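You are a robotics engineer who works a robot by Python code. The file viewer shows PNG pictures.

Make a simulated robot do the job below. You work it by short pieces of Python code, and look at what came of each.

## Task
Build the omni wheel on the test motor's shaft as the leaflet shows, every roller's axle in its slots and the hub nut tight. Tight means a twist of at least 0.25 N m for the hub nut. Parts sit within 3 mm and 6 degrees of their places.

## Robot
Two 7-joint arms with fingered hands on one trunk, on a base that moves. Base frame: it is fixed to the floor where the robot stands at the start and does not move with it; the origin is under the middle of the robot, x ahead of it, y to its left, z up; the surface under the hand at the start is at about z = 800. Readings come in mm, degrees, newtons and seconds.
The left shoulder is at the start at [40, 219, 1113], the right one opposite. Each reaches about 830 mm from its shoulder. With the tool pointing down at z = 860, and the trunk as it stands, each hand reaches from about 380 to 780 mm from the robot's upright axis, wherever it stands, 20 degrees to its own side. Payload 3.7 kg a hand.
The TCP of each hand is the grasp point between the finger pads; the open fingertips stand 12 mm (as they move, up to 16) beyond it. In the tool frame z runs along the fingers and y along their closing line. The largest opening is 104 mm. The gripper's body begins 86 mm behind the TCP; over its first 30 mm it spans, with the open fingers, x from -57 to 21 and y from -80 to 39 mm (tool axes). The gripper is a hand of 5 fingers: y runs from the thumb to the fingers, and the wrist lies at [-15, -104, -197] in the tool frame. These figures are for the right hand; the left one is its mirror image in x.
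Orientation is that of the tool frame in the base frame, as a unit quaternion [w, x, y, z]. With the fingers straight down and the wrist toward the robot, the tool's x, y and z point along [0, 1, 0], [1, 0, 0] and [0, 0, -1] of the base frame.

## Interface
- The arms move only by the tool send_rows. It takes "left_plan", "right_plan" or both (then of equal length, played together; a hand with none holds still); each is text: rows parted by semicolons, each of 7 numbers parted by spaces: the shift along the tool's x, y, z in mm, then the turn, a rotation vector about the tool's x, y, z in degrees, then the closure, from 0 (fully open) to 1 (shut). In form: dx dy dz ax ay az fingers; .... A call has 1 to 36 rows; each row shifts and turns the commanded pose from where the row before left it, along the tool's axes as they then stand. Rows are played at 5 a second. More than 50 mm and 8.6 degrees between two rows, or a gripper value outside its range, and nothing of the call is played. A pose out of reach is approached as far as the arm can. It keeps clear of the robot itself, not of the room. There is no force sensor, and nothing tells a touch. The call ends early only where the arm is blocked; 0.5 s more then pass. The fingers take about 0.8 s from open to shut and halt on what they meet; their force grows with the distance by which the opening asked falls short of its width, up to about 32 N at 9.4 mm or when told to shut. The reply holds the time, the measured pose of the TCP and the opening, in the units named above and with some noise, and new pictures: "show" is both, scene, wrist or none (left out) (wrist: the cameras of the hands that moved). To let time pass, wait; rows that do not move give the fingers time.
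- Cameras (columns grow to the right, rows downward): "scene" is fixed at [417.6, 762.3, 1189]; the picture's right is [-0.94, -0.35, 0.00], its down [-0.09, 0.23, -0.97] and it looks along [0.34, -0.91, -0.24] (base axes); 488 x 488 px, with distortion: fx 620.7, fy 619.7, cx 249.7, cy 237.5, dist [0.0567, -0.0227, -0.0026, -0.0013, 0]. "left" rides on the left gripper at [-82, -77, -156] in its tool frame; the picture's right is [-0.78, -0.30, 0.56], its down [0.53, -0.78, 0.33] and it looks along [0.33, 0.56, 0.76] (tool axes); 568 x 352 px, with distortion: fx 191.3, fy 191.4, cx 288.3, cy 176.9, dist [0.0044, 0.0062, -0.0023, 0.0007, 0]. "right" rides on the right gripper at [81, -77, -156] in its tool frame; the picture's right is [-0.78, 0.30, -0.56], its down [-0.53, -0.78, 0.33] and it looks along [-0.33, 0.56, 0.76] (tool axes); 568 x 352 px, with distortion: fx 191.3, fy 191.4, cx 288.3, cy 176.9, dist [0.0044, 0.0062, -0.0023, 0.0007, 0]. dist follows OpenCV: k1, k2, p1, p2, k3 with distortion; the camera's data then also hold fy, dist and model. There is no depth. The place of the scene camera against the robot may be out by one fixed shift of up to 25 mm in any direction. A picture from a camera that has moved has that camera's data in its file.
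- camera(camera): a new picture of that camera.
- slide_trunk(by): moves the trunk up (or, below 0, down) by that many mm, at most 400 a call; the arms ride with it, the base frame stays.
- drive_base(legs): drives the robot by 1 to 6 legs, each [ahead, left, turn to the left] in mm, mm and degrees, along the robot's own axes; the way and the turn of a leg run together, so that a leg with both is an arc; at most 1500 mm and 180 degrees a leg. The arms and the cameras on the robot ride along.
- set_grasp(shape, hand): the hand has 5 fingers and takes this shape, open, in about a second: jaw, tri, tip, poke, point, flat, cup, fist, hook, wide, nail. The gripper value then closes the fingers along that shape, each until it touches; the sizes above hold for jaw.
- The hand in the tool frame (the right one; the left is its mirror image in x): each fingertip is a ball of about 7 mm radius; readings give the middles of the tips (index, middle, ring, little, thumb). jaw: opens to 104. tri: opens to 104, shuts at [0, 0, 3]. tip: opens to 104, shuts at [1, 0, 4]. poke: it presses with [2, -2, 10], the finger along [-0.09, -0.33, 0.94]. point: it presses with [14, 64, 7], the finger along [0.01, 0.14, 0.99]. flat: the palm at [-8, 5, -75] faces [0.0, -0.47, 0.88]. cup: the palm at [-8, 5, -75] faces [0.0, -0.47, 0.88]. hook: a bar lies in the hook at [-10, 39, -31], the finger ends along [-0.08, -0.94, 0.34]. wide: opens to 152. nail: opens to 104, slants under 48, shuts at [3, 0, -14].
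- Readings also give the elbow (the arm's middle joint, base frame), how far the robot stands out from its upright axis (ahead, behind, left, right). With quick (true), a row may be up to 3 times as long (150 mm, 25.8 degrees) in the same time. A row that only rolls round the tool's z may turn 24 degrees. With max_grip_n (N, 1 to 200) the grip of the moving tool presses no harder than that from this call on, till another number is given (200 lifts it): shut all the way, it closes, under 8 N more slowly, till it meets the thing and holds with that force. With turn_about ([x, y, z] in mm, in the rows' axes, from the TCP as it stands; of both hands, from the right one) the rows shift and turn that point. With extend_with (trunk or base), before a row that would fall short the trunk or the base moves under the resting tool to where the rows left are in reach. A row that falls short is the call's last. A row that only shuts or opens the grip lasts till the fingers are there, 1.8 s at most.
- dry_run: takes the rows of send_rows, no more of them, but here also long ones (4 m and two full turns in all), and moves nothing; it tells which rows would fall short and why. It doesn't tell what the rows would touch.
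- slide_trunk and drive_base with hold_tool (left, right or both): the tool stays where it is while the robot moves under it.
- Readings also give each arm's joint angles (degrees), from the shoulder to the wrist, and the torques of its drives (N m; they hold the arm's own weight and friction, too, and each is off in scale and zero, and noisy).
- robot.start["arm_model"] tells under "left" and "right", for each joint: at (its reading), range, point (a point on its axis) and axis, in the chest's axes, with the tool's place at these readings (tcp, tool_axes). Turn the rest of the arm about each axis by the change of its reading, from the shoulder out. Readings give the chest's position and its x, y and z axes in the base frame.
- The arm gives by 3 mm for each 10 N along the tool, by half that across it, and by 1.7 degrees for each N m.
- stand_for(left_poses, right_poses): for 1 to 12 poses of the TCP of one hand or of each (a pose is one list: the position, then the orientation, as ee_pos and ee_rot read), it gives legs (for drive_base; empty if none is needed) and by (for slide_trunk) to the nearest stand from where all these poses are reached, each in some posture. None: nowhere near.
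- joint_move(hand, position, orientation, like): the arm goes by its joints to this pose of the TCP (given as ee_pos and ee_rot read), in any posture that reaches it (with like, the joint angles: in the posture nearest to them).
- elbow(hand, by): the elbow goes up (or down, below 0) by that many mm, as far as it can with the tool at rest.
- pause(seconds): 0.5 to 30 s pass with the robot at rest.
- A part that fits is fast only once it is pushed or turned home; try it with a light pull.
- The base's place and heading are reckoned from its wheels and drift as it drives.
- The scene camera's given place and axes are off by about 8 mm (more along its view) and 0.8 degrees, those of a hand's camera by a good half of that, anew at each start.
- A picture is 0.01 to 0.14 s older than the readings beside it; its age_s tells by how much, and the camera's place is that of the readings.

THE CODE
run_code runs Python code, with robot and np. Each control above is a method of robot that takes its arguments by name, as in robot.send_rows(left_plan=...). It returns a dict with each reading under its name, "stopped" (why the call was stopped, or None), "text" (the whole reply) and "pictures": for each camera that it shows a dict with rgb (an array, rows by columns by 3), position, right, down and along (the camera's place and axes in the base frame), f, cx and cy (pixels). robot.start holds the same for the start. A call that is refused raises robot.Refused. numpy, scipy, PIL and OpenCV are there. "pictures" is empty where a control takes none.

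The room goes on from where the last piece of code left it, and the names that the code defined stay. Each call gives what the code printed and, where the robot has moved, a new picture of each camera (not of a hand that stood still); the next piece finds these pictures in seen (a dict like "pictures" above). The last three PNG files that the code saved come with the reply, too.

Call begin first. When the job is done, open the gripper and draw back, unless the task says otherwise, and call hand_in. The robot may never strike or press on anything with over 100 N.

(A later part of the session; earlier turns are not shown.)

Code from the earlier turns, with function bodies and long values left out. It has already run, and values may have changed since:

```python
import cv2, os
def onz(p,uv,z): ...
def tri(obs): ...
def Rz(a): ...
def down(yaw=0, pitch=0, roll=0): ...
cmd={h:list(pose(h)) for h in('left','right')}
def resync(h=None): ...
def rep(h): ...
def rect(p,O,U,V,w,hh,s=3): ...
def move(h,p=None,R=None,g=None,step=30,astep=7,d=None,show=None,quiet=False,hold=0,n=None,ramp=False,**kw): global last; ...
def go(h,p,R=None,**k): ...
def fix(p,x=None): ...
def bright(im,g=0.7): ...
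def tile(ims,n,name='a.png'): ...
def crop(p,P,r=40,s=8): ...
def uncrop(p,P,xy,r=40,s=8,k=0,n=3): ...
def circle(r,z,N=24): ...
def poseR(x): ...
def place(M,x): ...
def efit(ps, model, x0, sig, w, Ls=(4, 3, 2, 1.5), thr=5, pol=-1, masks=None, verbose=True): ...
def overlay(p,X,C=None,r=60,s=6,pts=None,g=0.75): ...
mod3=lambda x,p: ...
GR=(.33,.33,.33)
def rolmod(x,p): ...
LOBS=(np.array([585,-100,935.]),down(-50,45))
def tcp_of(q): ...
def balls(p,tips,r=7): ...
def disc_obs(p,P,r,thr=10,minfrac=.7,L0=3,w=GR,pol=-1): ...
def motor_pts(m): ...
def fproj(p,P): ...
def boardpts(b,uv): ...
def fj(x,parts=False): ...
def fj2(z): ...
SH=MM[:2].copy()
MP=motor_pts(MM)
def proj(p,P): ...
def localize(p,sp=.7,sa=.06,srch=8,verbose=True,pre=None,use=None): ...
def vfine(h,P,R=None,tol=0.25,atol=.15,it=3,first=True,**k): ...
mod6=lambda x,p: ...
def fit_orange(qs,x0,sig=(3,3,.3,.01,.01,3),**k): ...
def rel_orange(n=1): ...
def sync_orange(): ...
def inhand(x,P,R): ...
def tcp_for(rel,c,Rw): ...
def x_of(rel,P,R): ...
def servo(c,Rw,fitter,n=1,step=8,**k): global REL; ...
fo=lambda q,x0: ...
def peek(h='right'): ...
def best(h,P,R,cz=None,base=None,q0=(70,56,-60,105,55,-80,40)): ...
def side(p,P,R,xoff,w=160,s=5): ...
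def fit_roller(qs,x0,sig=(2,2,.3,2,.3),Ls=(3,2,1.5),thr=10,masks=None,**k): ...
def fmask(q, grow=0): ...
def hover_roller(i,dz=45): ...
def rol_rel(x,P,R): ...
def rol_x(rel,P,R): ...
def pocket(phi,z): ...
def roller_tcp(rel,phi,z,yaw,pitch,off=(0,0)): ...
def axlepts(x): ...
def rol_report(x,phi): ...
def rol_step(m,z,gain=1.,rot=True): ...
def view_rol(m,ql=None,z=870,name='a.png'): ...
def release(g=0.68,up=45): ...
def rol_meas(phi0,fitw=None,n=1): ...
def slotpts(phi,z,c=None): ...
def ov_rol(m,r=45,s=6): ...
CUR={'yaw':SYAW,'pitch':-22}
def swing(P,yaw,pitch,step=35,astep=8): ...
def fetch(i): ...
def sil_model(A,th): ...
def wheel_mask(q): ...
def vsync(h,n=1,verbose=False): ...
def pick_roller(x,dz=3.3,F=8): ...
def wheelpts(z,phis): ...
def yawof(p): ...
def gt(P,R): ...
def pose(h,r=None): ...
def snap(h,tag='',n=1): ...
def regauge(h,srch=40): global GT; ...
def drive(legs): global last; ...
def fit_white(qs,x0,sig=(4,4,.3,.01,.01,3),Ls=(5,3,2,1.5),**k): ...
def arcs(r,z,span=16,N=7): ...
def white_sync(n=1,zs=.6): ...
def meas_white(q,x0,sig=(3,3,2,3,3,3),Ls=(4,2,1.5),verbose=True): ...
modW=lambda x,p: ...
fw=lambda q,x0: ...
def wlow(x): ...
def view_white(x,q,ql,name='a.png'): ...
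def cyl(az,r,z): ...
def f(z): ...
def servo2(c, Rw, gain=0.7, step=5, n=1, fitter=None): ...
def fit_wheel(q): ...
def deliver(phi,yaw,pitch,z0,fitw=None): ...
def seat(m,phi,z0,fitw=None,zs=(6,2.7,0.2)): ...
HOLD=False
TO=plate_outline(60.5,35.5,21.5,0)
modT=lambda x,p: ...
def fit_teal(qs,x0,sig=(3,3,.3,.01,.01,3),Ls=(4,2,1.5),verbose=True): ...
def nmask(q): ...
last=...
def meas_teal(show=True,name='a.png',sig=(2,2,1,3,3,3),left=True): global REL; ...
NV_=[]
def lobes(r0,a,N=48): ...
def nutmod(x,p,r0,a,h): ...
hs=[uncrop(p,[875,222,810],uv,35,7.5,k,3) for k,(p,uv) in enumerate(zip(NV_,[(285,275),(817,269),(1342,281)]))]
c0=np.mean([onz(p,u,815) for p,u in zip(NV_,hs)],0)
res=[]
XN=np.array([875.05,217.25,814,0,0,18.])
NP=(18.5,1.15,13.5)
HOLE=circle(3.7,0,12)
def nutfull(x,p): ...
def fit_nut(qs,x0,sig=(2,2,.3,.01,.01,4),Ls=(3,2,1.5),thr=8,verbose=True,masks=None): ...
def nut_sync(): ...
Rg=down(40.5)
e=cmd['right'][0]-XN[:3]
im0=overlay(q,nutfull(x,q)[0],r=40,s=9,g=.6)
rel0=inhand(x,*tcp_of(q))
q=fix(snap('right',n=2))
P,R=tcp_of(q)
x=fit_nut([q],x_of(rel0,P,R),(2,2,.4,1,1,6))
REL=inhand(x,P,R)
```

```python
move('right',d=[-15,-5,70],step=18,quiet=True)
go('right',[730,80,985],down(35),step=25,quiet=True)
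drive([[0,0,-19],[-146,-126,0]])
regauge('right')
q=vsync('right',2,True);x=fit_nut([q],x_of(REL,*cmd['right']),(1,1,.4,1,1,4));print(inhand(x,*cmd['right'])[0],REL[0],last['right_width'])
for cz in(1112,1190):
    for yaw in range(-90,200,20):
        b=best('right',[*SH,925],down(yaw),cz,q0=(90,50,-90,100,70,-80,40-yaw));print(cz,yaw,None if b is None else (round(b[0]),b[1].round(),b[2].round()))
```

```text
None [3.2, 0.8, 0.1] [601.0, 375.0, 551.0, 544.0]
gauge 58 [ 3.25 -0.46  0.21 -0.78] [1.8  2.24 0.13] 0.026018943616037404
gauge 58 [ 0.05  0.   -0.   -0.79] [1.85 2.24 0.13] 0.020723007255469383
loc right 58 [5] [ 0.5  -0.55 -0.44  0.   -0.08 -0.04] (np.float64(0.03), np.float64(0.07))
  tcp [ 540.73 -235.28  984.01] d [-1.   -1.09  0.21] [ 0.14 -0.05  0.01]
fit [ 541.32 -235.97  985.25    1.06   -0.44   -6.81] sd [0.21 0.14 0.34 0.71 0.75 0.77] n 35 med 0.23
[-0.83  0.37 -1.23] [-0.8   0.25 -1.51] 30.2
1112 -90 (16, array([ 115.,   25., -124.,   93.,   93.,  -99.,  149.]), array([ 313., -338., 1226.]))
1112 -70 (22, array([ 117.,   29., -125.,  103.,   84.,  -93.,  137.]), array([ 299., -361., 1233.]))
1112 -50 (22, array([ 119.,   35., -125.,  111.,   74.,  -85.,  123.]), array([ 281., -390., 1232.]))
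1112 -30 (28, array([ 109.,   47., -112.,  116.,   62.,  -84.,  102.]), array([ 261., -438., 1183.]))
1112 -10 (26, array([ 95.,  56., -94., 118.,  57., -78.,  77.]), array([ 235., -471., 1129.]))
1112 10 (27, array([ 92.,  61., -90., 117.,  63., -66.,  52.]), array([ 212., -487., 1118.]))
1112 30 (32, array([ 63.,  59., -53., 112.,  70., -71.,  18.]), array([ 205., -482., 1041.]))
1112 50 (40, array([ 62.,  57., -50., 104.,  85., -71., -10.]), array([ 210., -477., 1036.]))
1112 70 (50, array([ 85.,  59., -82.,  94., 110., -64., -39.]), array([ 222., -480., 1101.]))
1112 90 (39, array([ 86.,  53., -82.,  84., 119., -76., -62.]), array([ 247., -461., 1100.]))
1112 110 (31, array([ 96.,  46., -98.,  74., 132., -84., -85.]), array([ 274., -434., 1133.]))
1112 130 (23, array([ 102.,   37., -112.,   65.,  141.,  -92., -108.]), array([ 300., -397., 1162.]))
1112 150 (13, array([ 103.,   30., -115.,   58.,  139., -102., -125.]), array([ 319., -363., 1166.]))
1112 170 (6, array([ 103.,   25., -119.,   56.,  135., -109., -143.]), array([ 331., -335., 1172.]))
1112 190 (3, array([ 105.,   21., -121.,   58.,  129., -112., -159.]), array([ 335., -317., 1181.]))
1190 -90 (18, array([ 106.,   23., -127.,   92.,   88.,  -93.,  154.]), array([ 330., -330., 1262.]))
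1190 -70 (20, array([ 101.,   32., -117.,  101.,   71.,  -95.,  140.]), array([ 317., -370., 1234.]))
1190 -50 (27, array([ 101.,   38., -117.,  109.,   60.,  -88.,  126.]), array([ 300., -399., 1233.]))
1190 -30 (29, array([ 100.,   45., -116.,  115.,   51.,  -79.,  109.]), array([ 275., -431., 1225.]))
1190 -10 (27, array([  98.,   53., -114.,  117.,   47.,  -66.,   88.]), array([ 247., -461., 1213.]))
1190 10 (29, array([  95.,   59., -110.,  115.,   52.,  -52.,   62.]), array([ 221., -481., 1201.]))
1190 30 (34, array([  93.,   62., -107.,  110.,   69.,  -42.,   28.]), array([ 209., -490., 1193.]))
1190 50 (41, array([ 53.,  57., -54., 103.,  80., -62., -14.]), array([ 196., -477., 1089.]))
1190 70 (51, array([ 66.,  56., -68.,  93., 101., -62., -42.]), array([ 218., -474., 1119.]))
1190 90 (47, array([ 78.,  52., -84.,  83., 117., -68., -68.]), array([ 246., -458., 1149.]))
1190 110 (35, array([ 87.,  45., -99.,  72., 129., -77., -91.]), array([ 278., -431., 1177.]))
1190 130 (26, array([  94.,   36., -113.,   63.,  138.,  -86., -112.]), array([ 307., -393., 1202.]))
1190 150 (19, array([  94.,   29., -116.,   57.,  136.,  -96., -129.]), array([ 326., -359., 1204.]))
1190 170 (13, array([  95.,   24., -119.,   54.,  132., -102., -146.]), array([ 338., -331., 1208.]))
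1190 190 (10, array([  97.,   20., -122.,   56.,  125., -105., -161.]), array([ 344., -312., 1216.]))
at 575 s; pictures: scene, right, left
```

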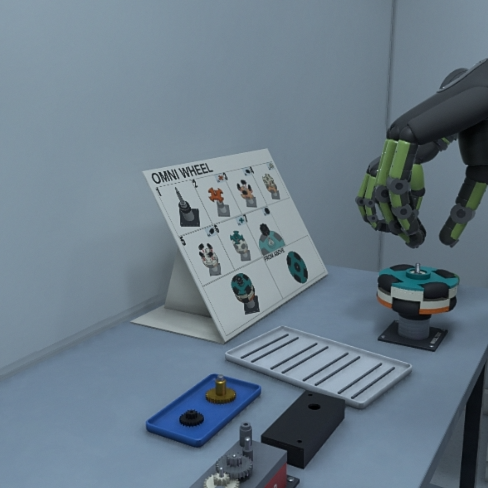

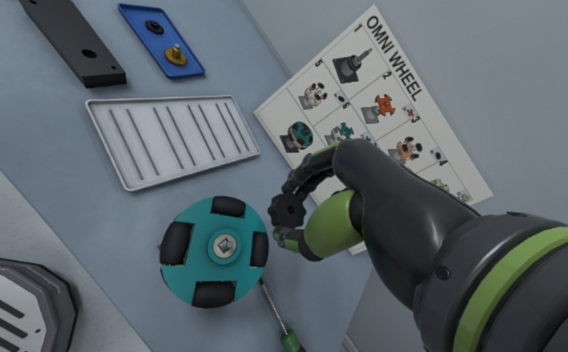

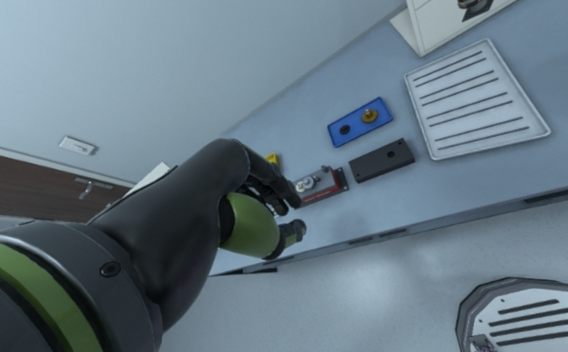

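```python
REL=(np.array([-.8,.3,-1.4]),REL[1])
def yaw_of(R): return np.degrees(np.arctan2(R[1,1],R[0,1]))
CUR.update(yaw=yaw_of(cmd['right'][1]),pitch=0)
def nut_tcp(z,yaw,xy=None):
    R=down(yaw);return np.r_[SH if xy is None else xy,z]-R@REL[0],R
Pt,Rt=nut_tcp(965,110);swing(Pt,110,0)
go('left',[560,60,1030],down(-35,30),quiet=True);go('left',LOBS[0]+[-10,45,0],down(-55,52),hold=2,quiet=True)
XTs6=np.r_[SH,901.7,0,0,34.8]
def fit_cover(q):
    m=fmask(q,1);c=x_of(REL,*tcp_of(q))
    if HOLD: cv2.fillConvexPoly(m,cv2.convexHull(np.round(proj(q,np.vstack([place(circle(21,0),c)[0],place(circle(21,-14),c)[0]]))).astype(np.int32)),0)
    A=[a[[i for i in range(104) if i%26>=16]] for a in TO]
    return efit([q],lambda x,p:(lambda X,T_,N_:(X+N_*x[6],T_,N_))(*sil_model(A,3.7)(x,p)),np.r_[XTs6,-.4],(1.5,1.5,.15,.05,.05,.1,.2),(-1,.5,.5),thr=10,Ls=(3,2,1.5),masks=[m],verbose=False)[:6]
HOLD=True
def nut_meas(show=False,left=True,name='a.png'):
    q=vsync('right',2);xc=fit_cover(q);nc=efit.ms[0][2].sum();x=x_of(REL,*cmd['right'])
    xf=fit_nut([q],x,(1,1,.3,1,1,4),Ls=(2,1.5),thr=5,verbose=False)
    print('nut-cover',x[:2]-xc[:2],'z %.2f'%x[2],x[3:],'| fit-d',xf-x,'| cover',xc[:2]-SH,nc,q['nl'],'w',last['right_width'],last['right_joint torques'])
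    ql=localize(snap('left',n=2),verbose=False,use=[0,2]) if left else None
    if show: tile([overlay(q,np.vstack([nutfull(x,q)[0],modT(xc,q)[0]]),r=75,s=5,g=.6)]+([overlay(ql,np.vstack([nutfull(x,ql)[0],place(circle(3.1,0,8),np.r_[MP[5],0,0,0])[0]]),C=[*SH,925],r=50,s=7.5,g=.6)] if left else []),2,name)
    return x,xc,q,ql
Pt,Rt=nut_tcp(948,110);move('right',Pt,Rt,step=8,hold=2,quiet=True)
x,xc,q,ql=nut_meas(True)
```

```text
nut-cover [ 1.93 -0.9 ] z 947.80 [ 0.67  0.09 85.99] | fit-d [0.42 0.1  0.08 0.6  0.05 1.07] | cover [-1.25  0.24] 15 7 w 29.2 [15.88, -0.72, 6.26, -0.59, 0.95, 0.14, 0.22]
at 584 s; pictures: scene, right, left, a.png
```

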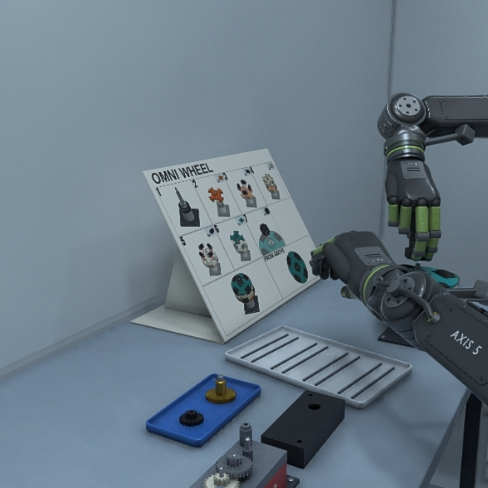

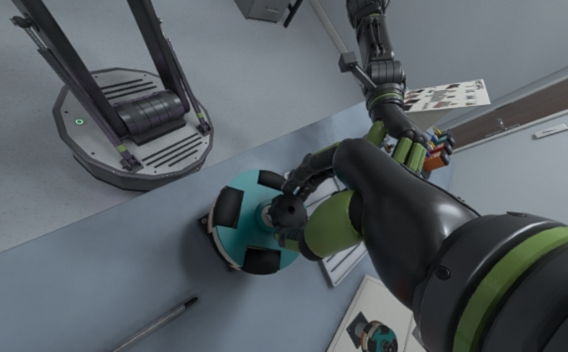

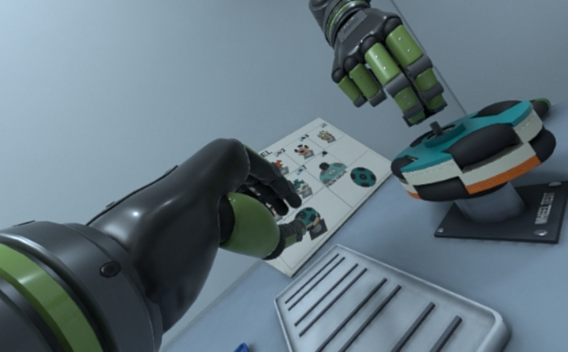

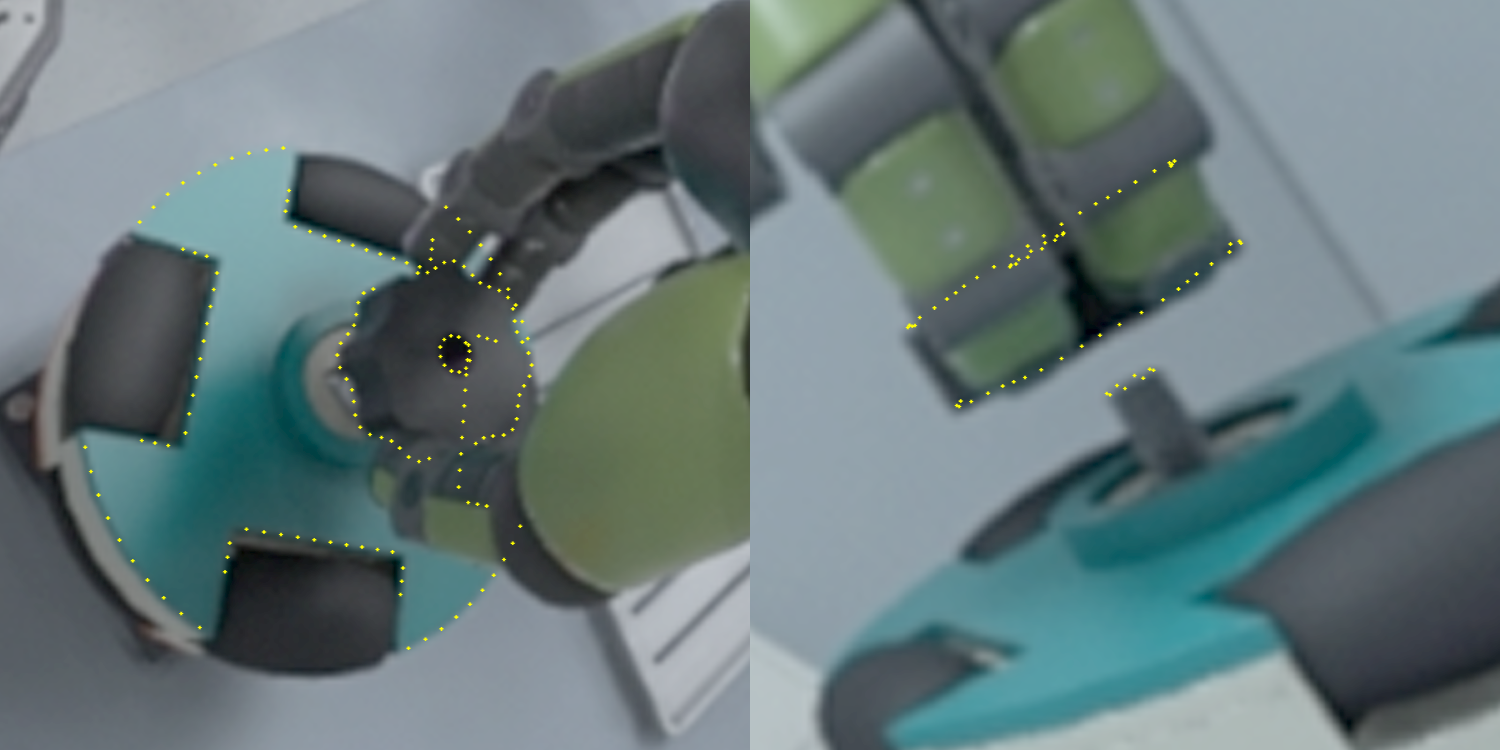

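```python
def fit_cover(q,zs=.15):
    m=fmask(q,1);c=x_of(REL,*tcp_of(q))
    if HOLD: cv2.fillConvexPoly(m,cv2.convexHull(np.round(proj(q,np.vstack([place(circle(21,0),c)[0],place(circle(21,-14),c)[0]]))).astype(np.int32)),0)
    A=[a[[i for i in range(104) if i%26>=10]] for a in TO]
    F=lambda p:(lambda r:(r[...,1]+r[...,2])/2-r[...,0])(p['rgb'].astype(np.float32))
    return efit([q],lambda x,p:(lambda X,T_,N_:(X+N_*x[6],T_,N_))(*place(A,x)),np.r_[XTs6,-.2],(1.5,1.5,zs,.05,.05,.3,.2),F,thr=6,Ls=(3,2,1.5),masks=[m],verbose=False)[:6]
off=[]
for z in(985,978):
    Pt,Rt=nut_tcp(z,110,SH-[.8,-.4]);move('right',Pt,Rt,step=12,hold=2,quiet=True)
    q=vsync('right',3);xc=fit_cover(q);ms=efit.ms[0]
    xs=efit([q],mod3,[*xc[:2],923.8,0,0,0,3.1],[2,2,.01,.01,.01,.01,.3],GR,Ls=(2,1.5,1.2),thr=4,pol=0,masks=[fmask(q)])
    xh=efit([q],mod3,[*xc[:2],909.6,0,0,0,13.3],[2,2,.01,.01,.01,.01,.5],(1,-.5,-.5),Ls=(2,1.5,1.2),thr=4,masks=[fmask(q)])
    print(xc[:2]-SH,xs[:2]-xc[:2],xh[:2]-xc[:2],ms[2].sum(),q['nl']);off.append(xs[:2]-xc[:2])
tile([overlay(q,np.vstack([modT(xc,q)[0]]),r=60,s=6,g=.6,pts=ms[0][ms[2]]),overlay(q,np.vstack([mod3(xs,q)[0][::2],mod3(xh,q)[0]]),r=20,s=18,g=.6)],2)
```

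```text
fit [ 493.18 -223.06  923.8     0.     -0.      0.      3.06] sd [0.09 0.09 0.01 0.01 0.01 0.01 0.06] n 24 med 0.08
fit [ 492.29 -223.15  909.6     0.     -0.     -0.     13.47] sd [0.09 0.1  0.01 0.01 0.01 0.01 0.07] n 24 med 0.07
[-0.87  0.14] [ 0.9  -0.06] [ 0.01 -0.14] 43 10
fit [ 493.38 -222.85  923.8     0.     -0.     -0.      3.03] sd [0.1  0.1  0.01 0.01 0.01 0.01 0.07] n 24 med 0.11
fit [ 492.32 -223.13  909.6    -0.     -0.      0.     13.31] sd [0.1  0.11 0.01 0.01 0.01 0.01 0.07] n 20 med 0.08
[-0.65  0.26] [0.88 0.04] [-0.18 -0.24] 41 9
at 586 s; pictures: scene, right, a.png
```

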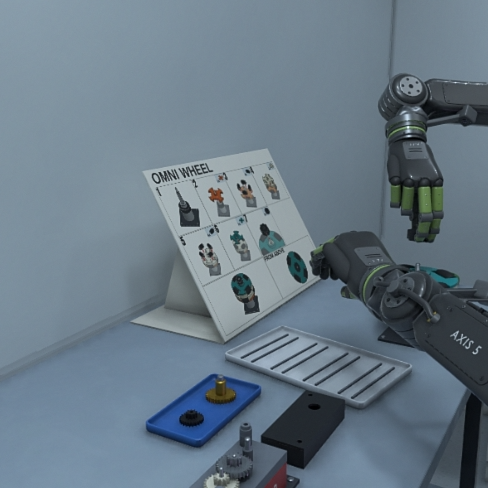

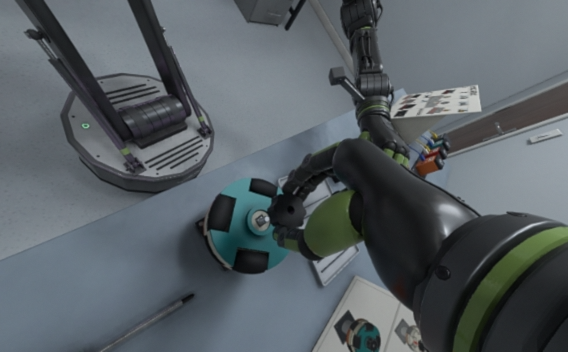

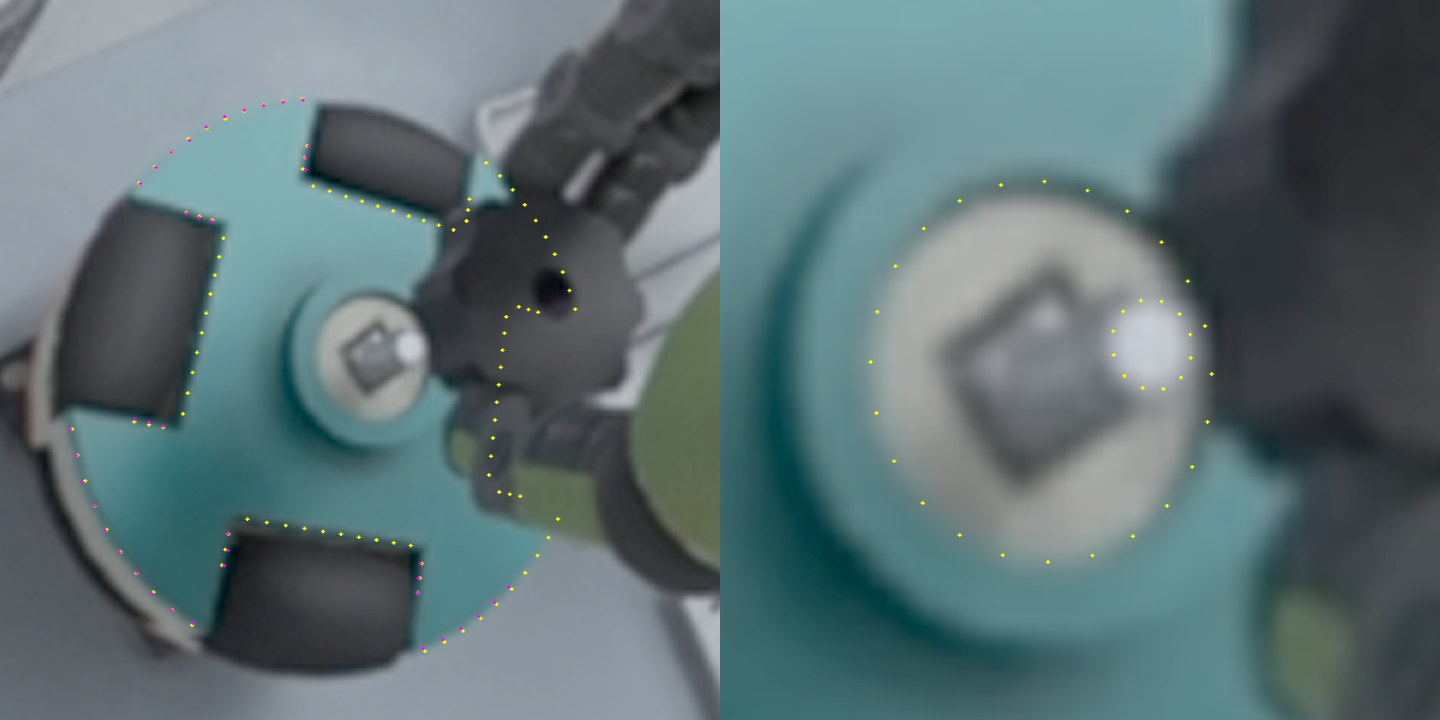

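```python
SOFF=np.array([.9,0.])
def nut_err(x,xc): return x[:2]-xc[:2]-SOFF
x,xc,q,ql=nut_meas(left=False)
xf=fit_nut([q],x,(1,1,.3,1,1,4),Ls=(2,1.5),thr=5);r2=inhand(xf,*cmd['right']);REL=((REL[0]+r2[0])/2,REL[1]);print(REL[0])
for z in(955,945,941,939.5):
    e=nut_err(x,xc);move('right',d=[-.7*e[0],-.7*e[1],z-x[2]],R=down(110),step=8,hold=2,quiet=True);x,xc,q,ql=nut_meas(left=False);print('   err',nut_err(x,xc))
x,xc,q,ql=nut_meas(True)
```

```text
nut-cover [0.17 0.08] z 976.50 [ 0.31  0.02 86.43] | fit-d [ 0.07 -0.68 -0.04  0.05 -0.2   1.36] | cover [-0.56  0.32] 41 9 w 28.9 [16.6, -0.19, 5.97, -0.2, 0.91, 0.19, 0.23]
fit [ 492.83 -223.42  976.46    0.36   -0.18   87.79] sd [0.14 0.21 0.27 0.64 0.74 0.84] n 32 med 0.34
[-0.72 -0.03 -1.38]
nut-cover [ 1.04 -0.17] z 955.39 [ 0.19  0.06 86.47] | fit-d [-0.14  0.1  -0.11 -0.11  0.24  0.59] | cover [-0.4   0.27] 40 7 w 29.7 [15.56, -0.2, 6.16, -0.11, 0.83, 0.24, 0.14]
   err [ 0.14 -0.17]
nut-cover [0.53 0.47] z 943.66 [ 0.74  0.34 86.01] | fit-d [-0.21 -0.09 -0.06  0.21  0.06  0.74] | cover [-0.81  0.04] 38 1 w 29.7 [15.75, -0.72, 6.3, -0.72, 0.93, 0.16, 0.23]
   err [-0.37  0.47]
nut-cover [ 0.54 -0.01] z 941.74 [ 0.38  0.12 86.45] | fit-d [-0.38  0.15 -0.05  0.09 -0.25  1.07] | cover [0.63 0.73] 39 0 w 29.7 [16.48, -0.59, 6.34, -0.28, 1.01, 0.13, 0.21]
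   err [-0.36 -0.01]
nut-cover [1.2  0.22] z 939.59 [ 0.29  0.29 86.5 ] | fit-d [-0.47  0.12  0.    0.62 -0.29  1.44] | cover [-0.74  0.23] 39 1 w 29.7 [15.8, 0.09, 6.23, 0.07, 0.92, 0.22, 0.16]
   err [0.3  0.22]
nut-cover [1.19 0.03] z 939.58 [ 0.29  0.29 86.5 ] | fit-d [-0.37  0.1   0.01  0.82 -0.51  1.66] | cover [-0.75  0.38] 38 1 w 29.7 [15.8, 0.09, 6.23, 0.07, 0.92, 0.22, 0.16]
at 590 s; pictures: scene, right, a.png
```

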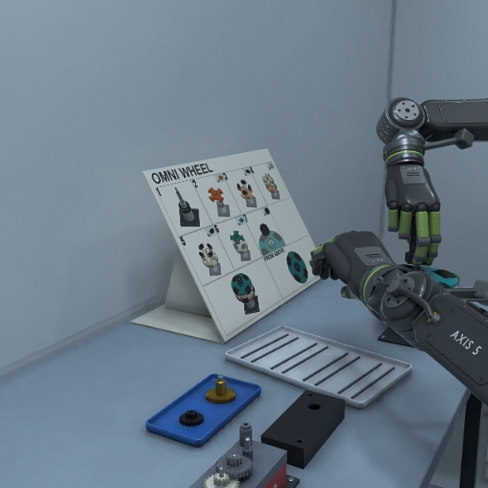

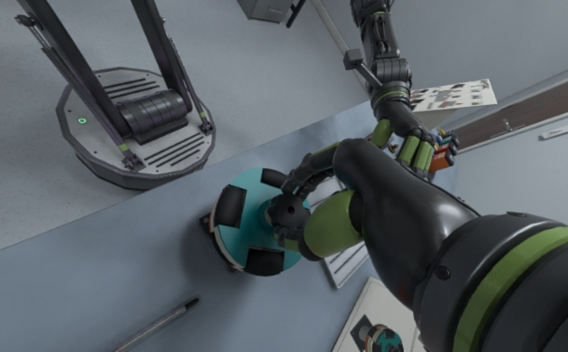

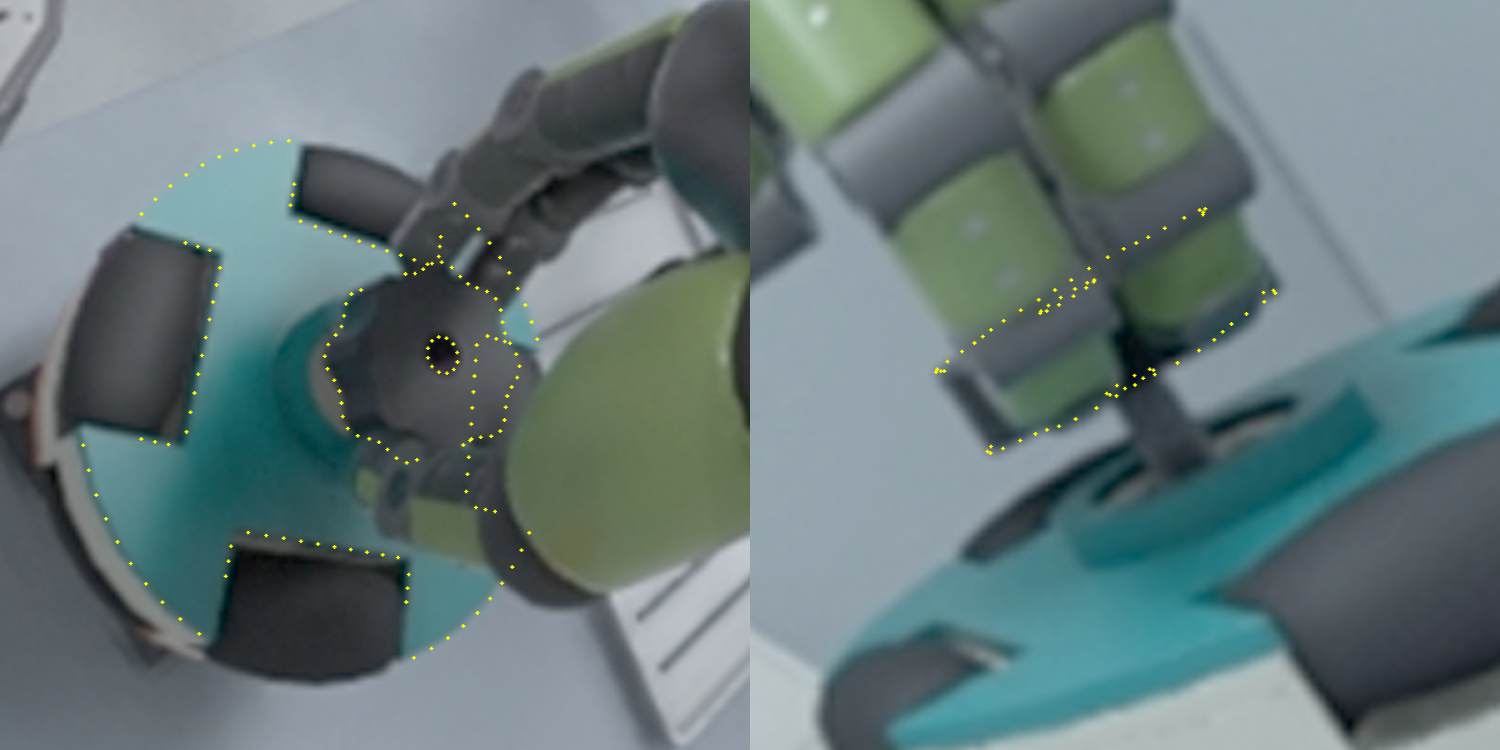

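```python
def nut_peek():
    q=localize(snap('right'),verbose=False);P,R=tcp_of(q);xc=fit_cover(q);x=x_of(REL,P,R)
    xf=fit_nut([q],x,(1,1,.3,1,1,6),Ls=(2,1.5),thr=5,verbose=False)
    zc=(cmd['right'][0]+cmd['right'][1]@REL[0])[2];ze=(pose('right')[0]+R@REL[0])[2]-.4
    print('cmd %.1f cam %.1f ee %.1f'%(zc,x[2],ze),'err',nut_err(x,xc),'fit-d',xf-x,'yaw %.1f'%yaw_of(R),'w',last['right_width'],last['right_joint torques']);return x,q
for i in range(7):
    move('right',d=[0,0,-1.2],hold=1,quiet=True);x,q=nut_peek()
    if last['right_joint torques'][2]<5.3: break
ql=localize(snap('left',n=2),verbose=False,use=[0,2])
tile([overlay(q,nutfull(x,q)[0],r=50,s=7.5,g=.6),overlay(ql,np.vstack([nutfull(x,ql)[0],MP[5]]),C=[*SH,925],r=50,s=7.5,g=.6)],2)
```

```text
cmd 938.4 cam 939.2 ee 939.3 err [ 0.1  -0.25] fit-d [-0.43  0.29  0.02  0.54 -0.34  1.8 ] yaw 110.2 w 29.7 [15.57, 0.23, 6.37, -0.08, 0.91, 0.2, 0.17]
cmd 937.2 cam 937.4 ee 937.8 err [-0.19 -0.31] fit-d [-0.43  0.25  0.01  0.45 -0.04  2.17] yaw 110.2 w 29.7 [15.92, 0.03, 6.28, -0.23, 0.95, 0.14, 0.19]
cmd 936.0 cam 935.8 ee 936.1 err [0.67 0.  ] fit-d [-0.44  0.26  0.06  0.79 -0.16  2.17] yaw 110.2 w 29.7 [15.76, -0.54, 6.05, -0.3, 0.91, 0.2, 0.16]
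cmd 934.8 cam 935.8 ee 936.3 err [0.09 0.51] fit-d [ 0.02 -0.08  0.09  0.53  0.19 -0.38] yaw 110.1 w 30.3 [15.75, 0.3, 6.13, -0.03, 0.91, 0.21, 0.15]
cmd 933.6 cam 934.3 ee 933.4 err [-0.05  0.1 ] fit-d [-0.06 -0.16  0.06  0.6   0.31  0.11] yaw 110.2 w 30.2 [15.91, 0.02, 6.22, -0.19, 0.98, 0.12, 0.18]
cmd 932.4 cam 932.3 ee 932.9 err [0.3  0.55] fit-d [ 0.62  0.03  0.1   0.25  0.08 -0.96] yaw 110.1 w 29.4 [15.86, -0.9, 6.17, -0.52, 0.93, 0.27, 0.14]
cmd 931.2 cam 933.0 ee 931.4 err [-0.25  0.06] fit-d [-0.38  0.39  0.06  0.27 -0.59  1.44] yaw 110.2 w 29.3 [15.65, -0.28, 6.19, 0.15, 1.09, 0.33, 0.2]
at 594 s; pictures: scene, right, a.png
```

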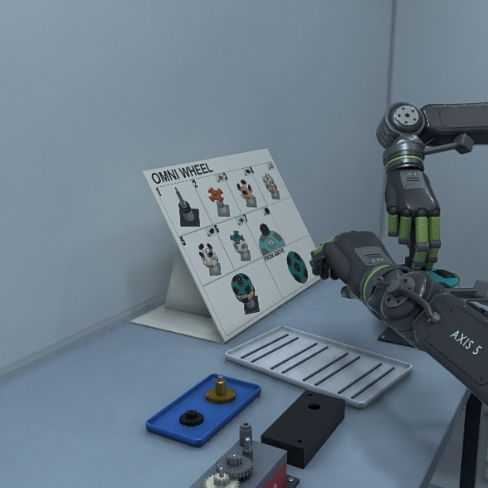

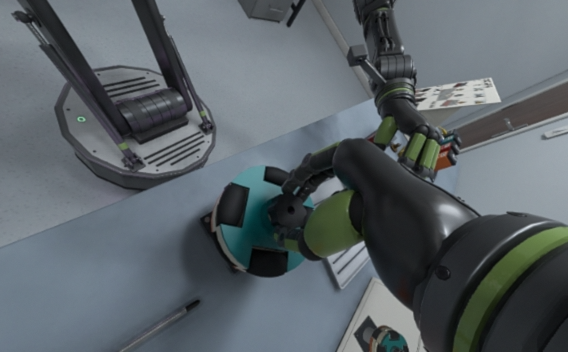

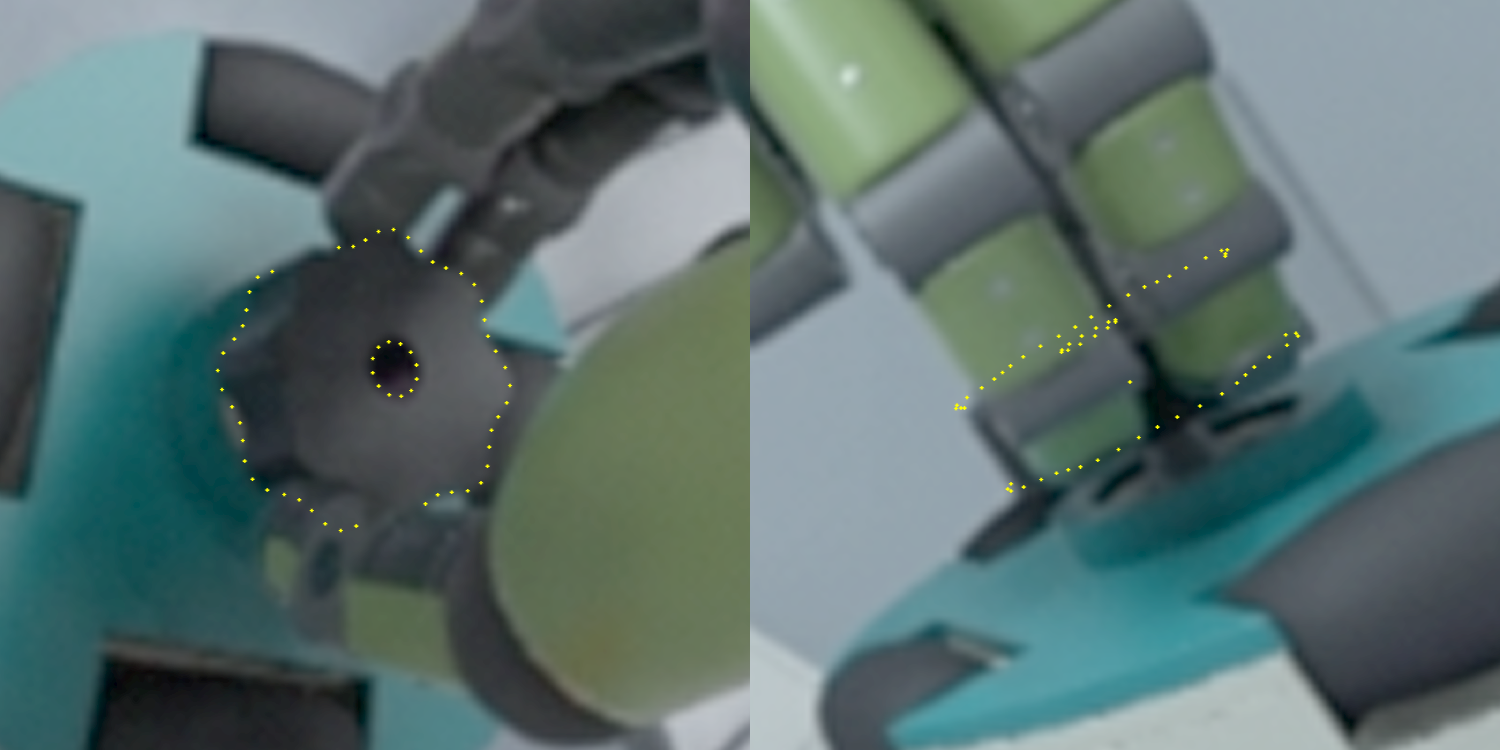

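```python
for i in range(8):
    move('right',d=[0,0,-1.0],hold=1,quiet=True);x,q=nut_peek()
    if last['right_joint torques'][2]<5.4: break
ql=localize(snap('left',n=2),verbose=False,use=[0,2])
tile([overlay(q,nutfull(x,q)[0],r=50,s=7.5,g=.6),overlay(ql,np.vstack([nutfull(x,ql)[0],MP[5]]),C=[*SH,925],r=50,s=7.5,g=.6)],2)
```

```text
cmd 930.2 cam 932.6 ee 931.0 err [-0.25 -0.16] fit-d [-0.45  0.27  0.02  0.38 -0.55  2.6 ] yaw 110.2 w 29.3 [15.77, 0.07, 6.29, -0.06, 1.02, 0.2, 0.21]
cmd 929.2 cam 929.7 ee 928.7 err [-0.23 -0.23] fit-d [0.13 0.51 0.14 0.36 0.51 2.31] yaw 110.1 w 29.2 [16.02, -0.18, 6.53, -0.14, 1.15, 0.1, 0.16]
cmd 928.2 cam 929.7 ee 928.7 err [-0.1  -0.22] fit-d [-0.62  0.38  0.06  0.51 -0.06  3.35] yaw 110.1 w 29.2 [15.77, -0.94, 6.31, -0.54, 0.88, 0.36, 0.1]
cmd 927.2 cam 929.2 ee 928.4 err [ 0.13 -0.09] fit-d [-0.45  0.65  0.07  0.04  0.23  3.33] yaw 110.1 w 29.3 [14.86, -0.08, 5.35, 0.04, 0.76, 0.14, 0.19]
at 596 s; pictures: scene, a.png
```

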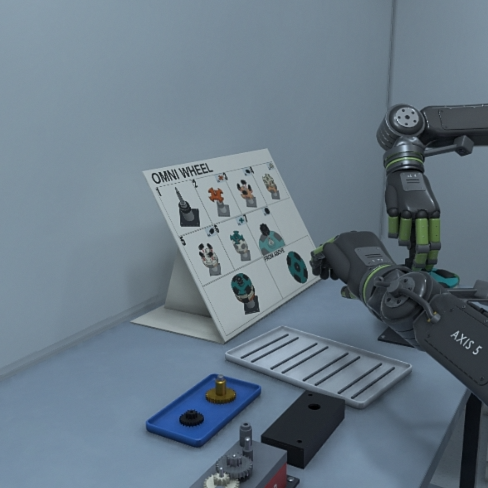

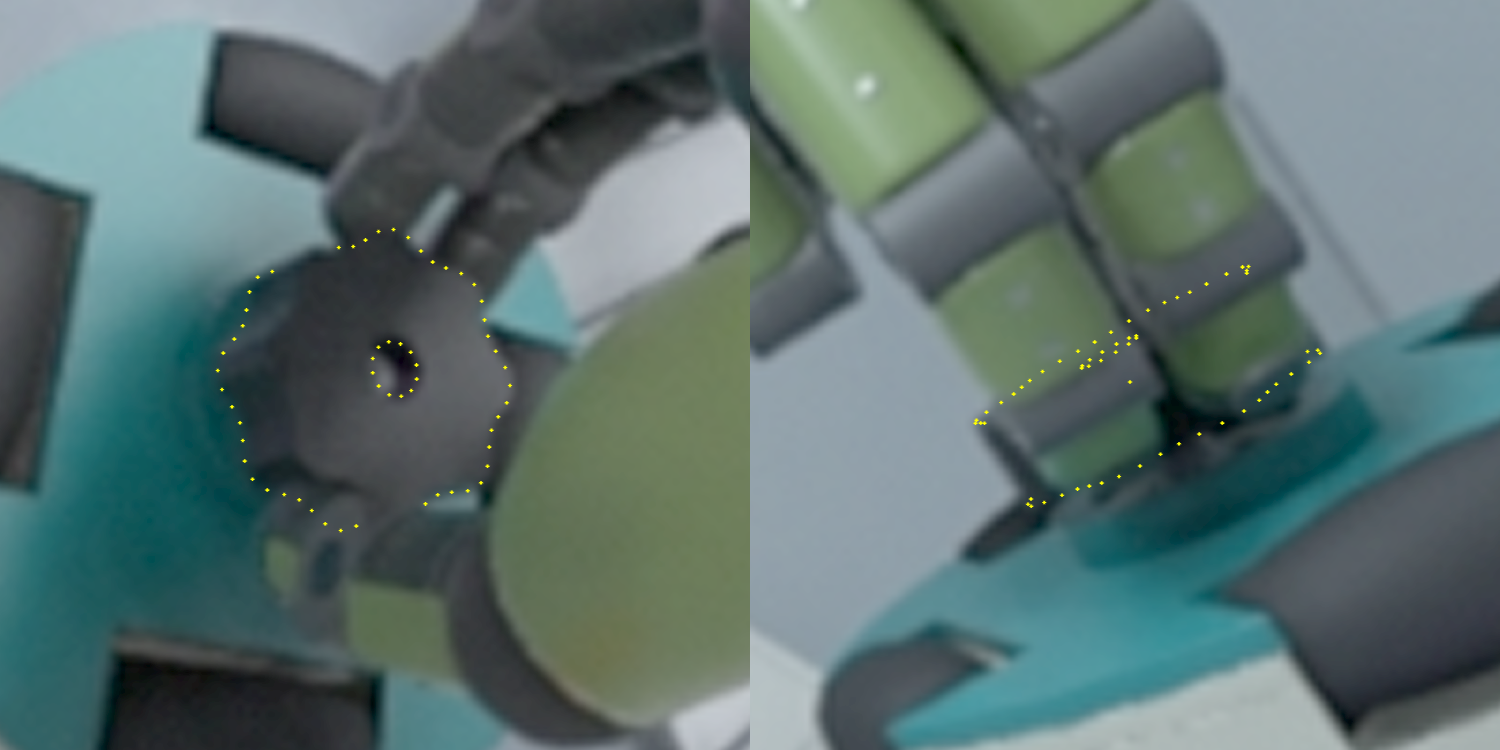

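```python
YAW=110.
def turn(da,dz=0,dxy=(0,0),astep=7.5,hold=1):
    global YAW
    P,R=cmd['right'];c=P+R@REL[0];R2=Rz(da)@R;YAW+=da
    move('right',c+[dxy[0],dxy[1],dz]-R2@REL[0],R2,astep=astep,hold=hold,quiet=True)
ims=[]
for k in range(4):
    turn(-45,-.17);x,q=nut_peek();ims.append(overlay(q,nutfull(x,q)[0],r=50,s=4,g=.6))
ql=localize(snap('left',n=2),verbose=False,use=[0,2])
tile(ims,4,'b.png');tile([overlay(ql,np.vstack([nutfull(x,ql)[0],MP[5]]),C=[*SH,925],r=50,s=7.5,g=.6)],1);rep('right')
```

```text
cmd 927.0 cam 929.1 ee 928.9 err [-0.4  -0.05] fit-d [ 0.03 -0.2  -0.    0.22 -0.35  2.1 ] yaw 65.0 w 29.3 [13.36, -0.63, 6.25, -0.02, 0.42, 0.7, 0.2]
cmd 926.8 cam 928.8 ee 929.6 err [0.35 0.57] fit-d [ 0.03 -0.33  0.09  0.04  0.07  3.98] yaw 20.2 w 28.3 [11.08, -3.53, 6.23, -0.58, -0.14, 0.89, 0.36]
cmd 926.7 cam 928.8 ee 929.5 err [-0.14  0.28] fit-d [-0.16 -0.46  0.11  0.17 -0.45  1.27] yaw -24.9 w 29.4 [13.02, -2.54, 6.46, -1.21, -0.65, 0.47, 0.29]
cmd 926.5 cam 929.0 ee 929.4 err [1.02 0.77] fit-d [-0.63 -0.21 -0.05  0.12  0.37  1.12] yaw -69.9 w 29.4 [15.05, -1.29, 5.91, -1.79, -0.67, 0.02, 0.37]
right pos [ 495.5  -220.49  928.4 ] err [1.22 2.02 3.27] [ 0.06 -0.24 -0.04] w 29.4 q [107.6, 34.2, -110.8, 103.6, 75.9, -102.9, 135.8] t 602.5
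at 602 s; pictures: scene, right, b.png, a.png
```

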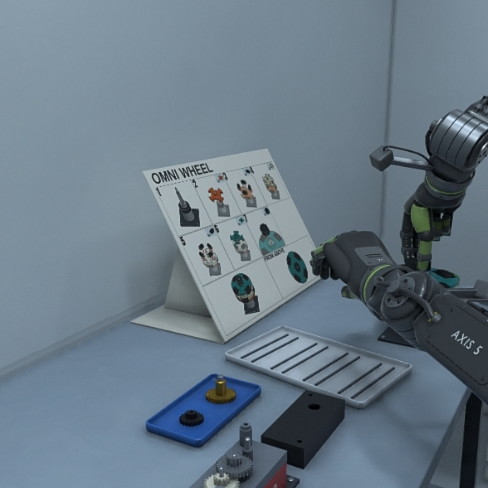

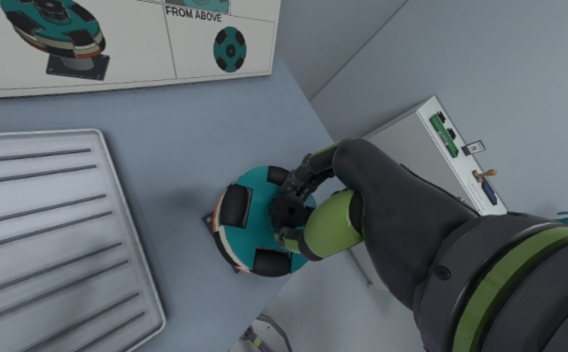

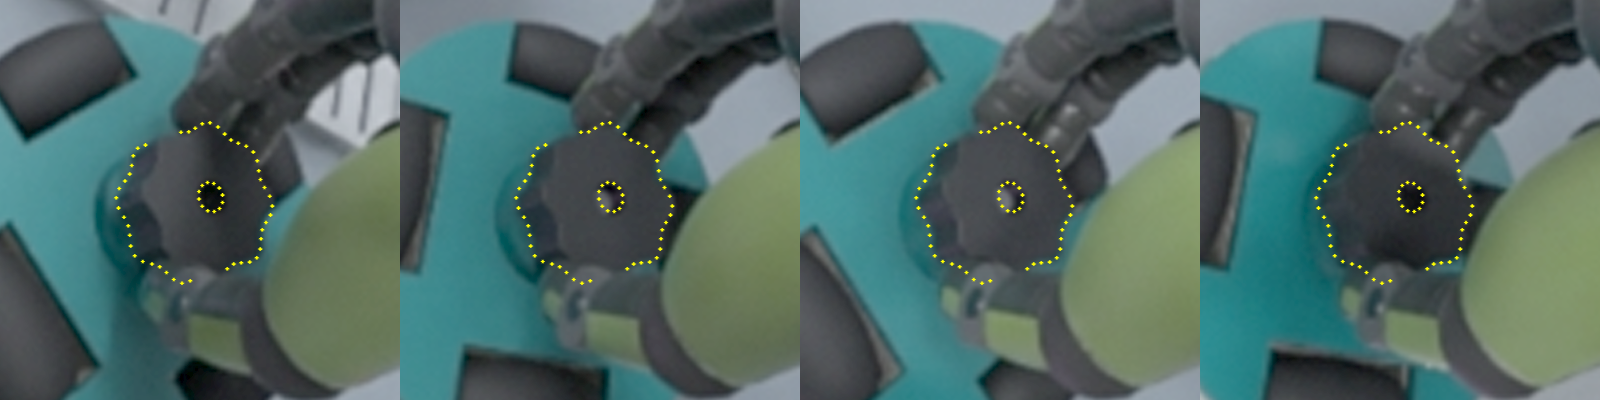

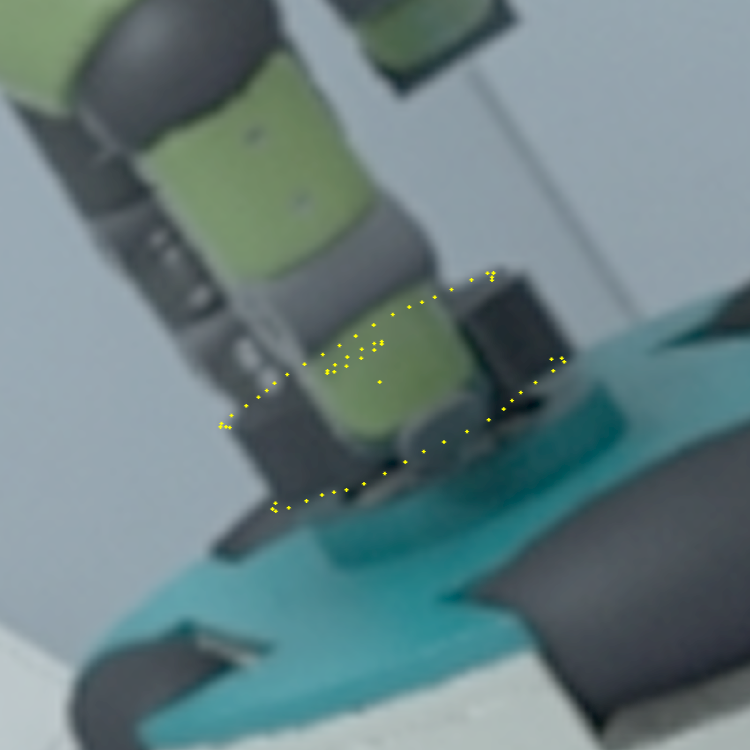

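```python
LC=ql
def lview(n=3,r=30,s=8):
    p=fix(snap('left',n=n));q=dict(LC);q['rgb']=p['rgb'];return q,bright(crop(q,[*SH,920],r,s),.55)
q0,i0=lview()
move('right',d=[-.6,-.5,2.3],hold=1,quiet=True);nut_peek();q1,i1=lview()
move('right',d=[0,0,2.2],hold=1,quiet=True);nut_peek();q2,i2=lview()
tile([i0,i1,i2],3)
```

```text
cmd 928.8 cam 929.5 ee 929.9 err [0.57 0.45] fit-d [ 0.34  0.2  -0.05  0.21 -0.1   0.94] yaw -69.7 w 29.4 [17.54, -0.4, 6.98, -1.08, -0.69, -0.52, 0.33]
cmd 931.0 cam 930.2 ee 929.3 err [0.44 0.52] fit-d [ 0.13  0.56 -0.07 -0.07 -0.18  1.01] yaw -69.7 w 29.3 [19.26, -0.13, 7.84, -1.62, -1.05, -0.93, 0.37]
at 604 s; pictures: scene, a.png
```

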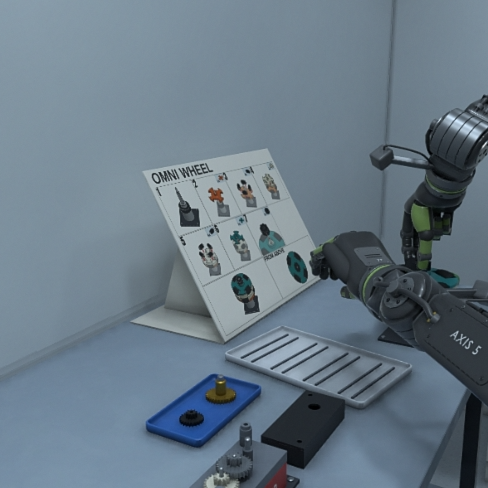

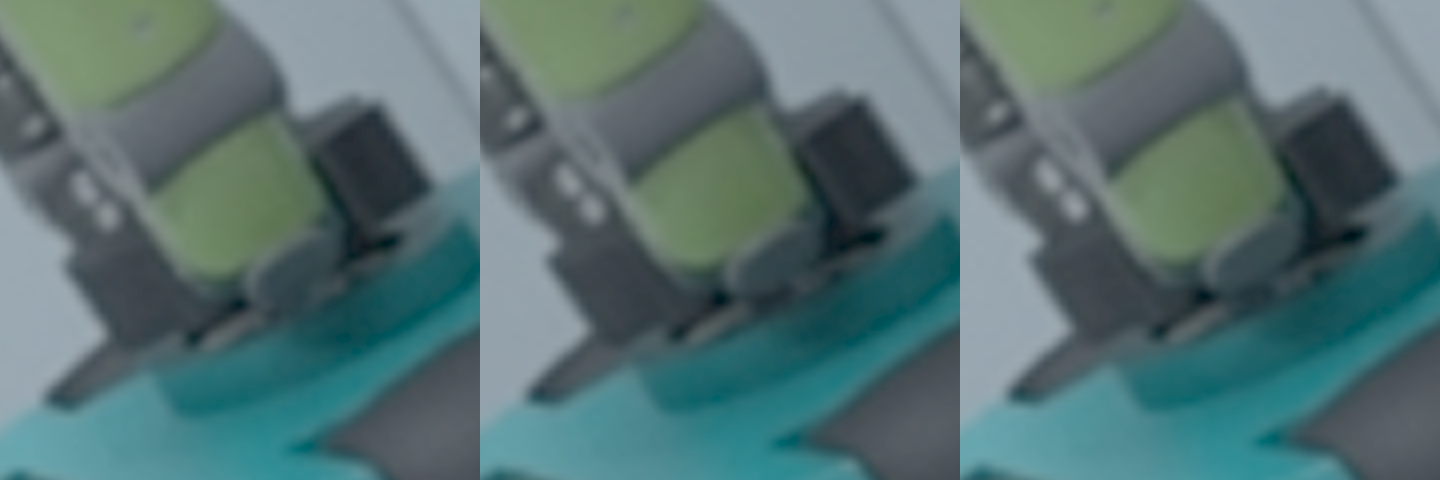

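```python
move('right',d=[0,0,-2.0],hold=1,quiet=True)
def opn():
    move('right',g=.62,hold=2,quiet=True);move('right',g=.5,hold=2,quiet=True)
opn();turn(90,0)
def nut_side(n=3):
    ql=localize(snap('left',n=n),verbose=False,use=[0,2]);return ql
def sideview(ql,s=12):
    v=ql['position']-np.r_[SH,0];v[2]=0;v/=np.linalg.norm(v);u=np.array([-v[1],v[0],0])
    im=bright(rect(ql,np.r_[SH,935]-u*28,u,np.array([0,0,-1.]),56,40,s),.55).copy()
    for z in range(900,935,5):
        cv2.line(im,(0,int((935-z)*s)),(15,int((935-z)*s)),(255,255,0));cv2.putText(im,str(z),(17,int((935-z)*s)+4),0,.35,(255,255,0))
    return im
SV=[nut_side()];x,q=nut_peek()
tile([sideview(SV[0]),overlay(q,nutfull(x,q)[0],r=56,s=6,g=.6)[96:576]],2)
```

```text
cmd 929.0 cam 930.2 ee 930.0 err [0.81 0.08] fit-d [-1.43  0.86 -0.25 -0.36  0.83  1.87] yaw 19.8 w 49.9 [11.97, -1.91, 6.17, -0.41, -0.34, 0.67, 0.18]
at 610 s; pictures: scene, right, a.png
```

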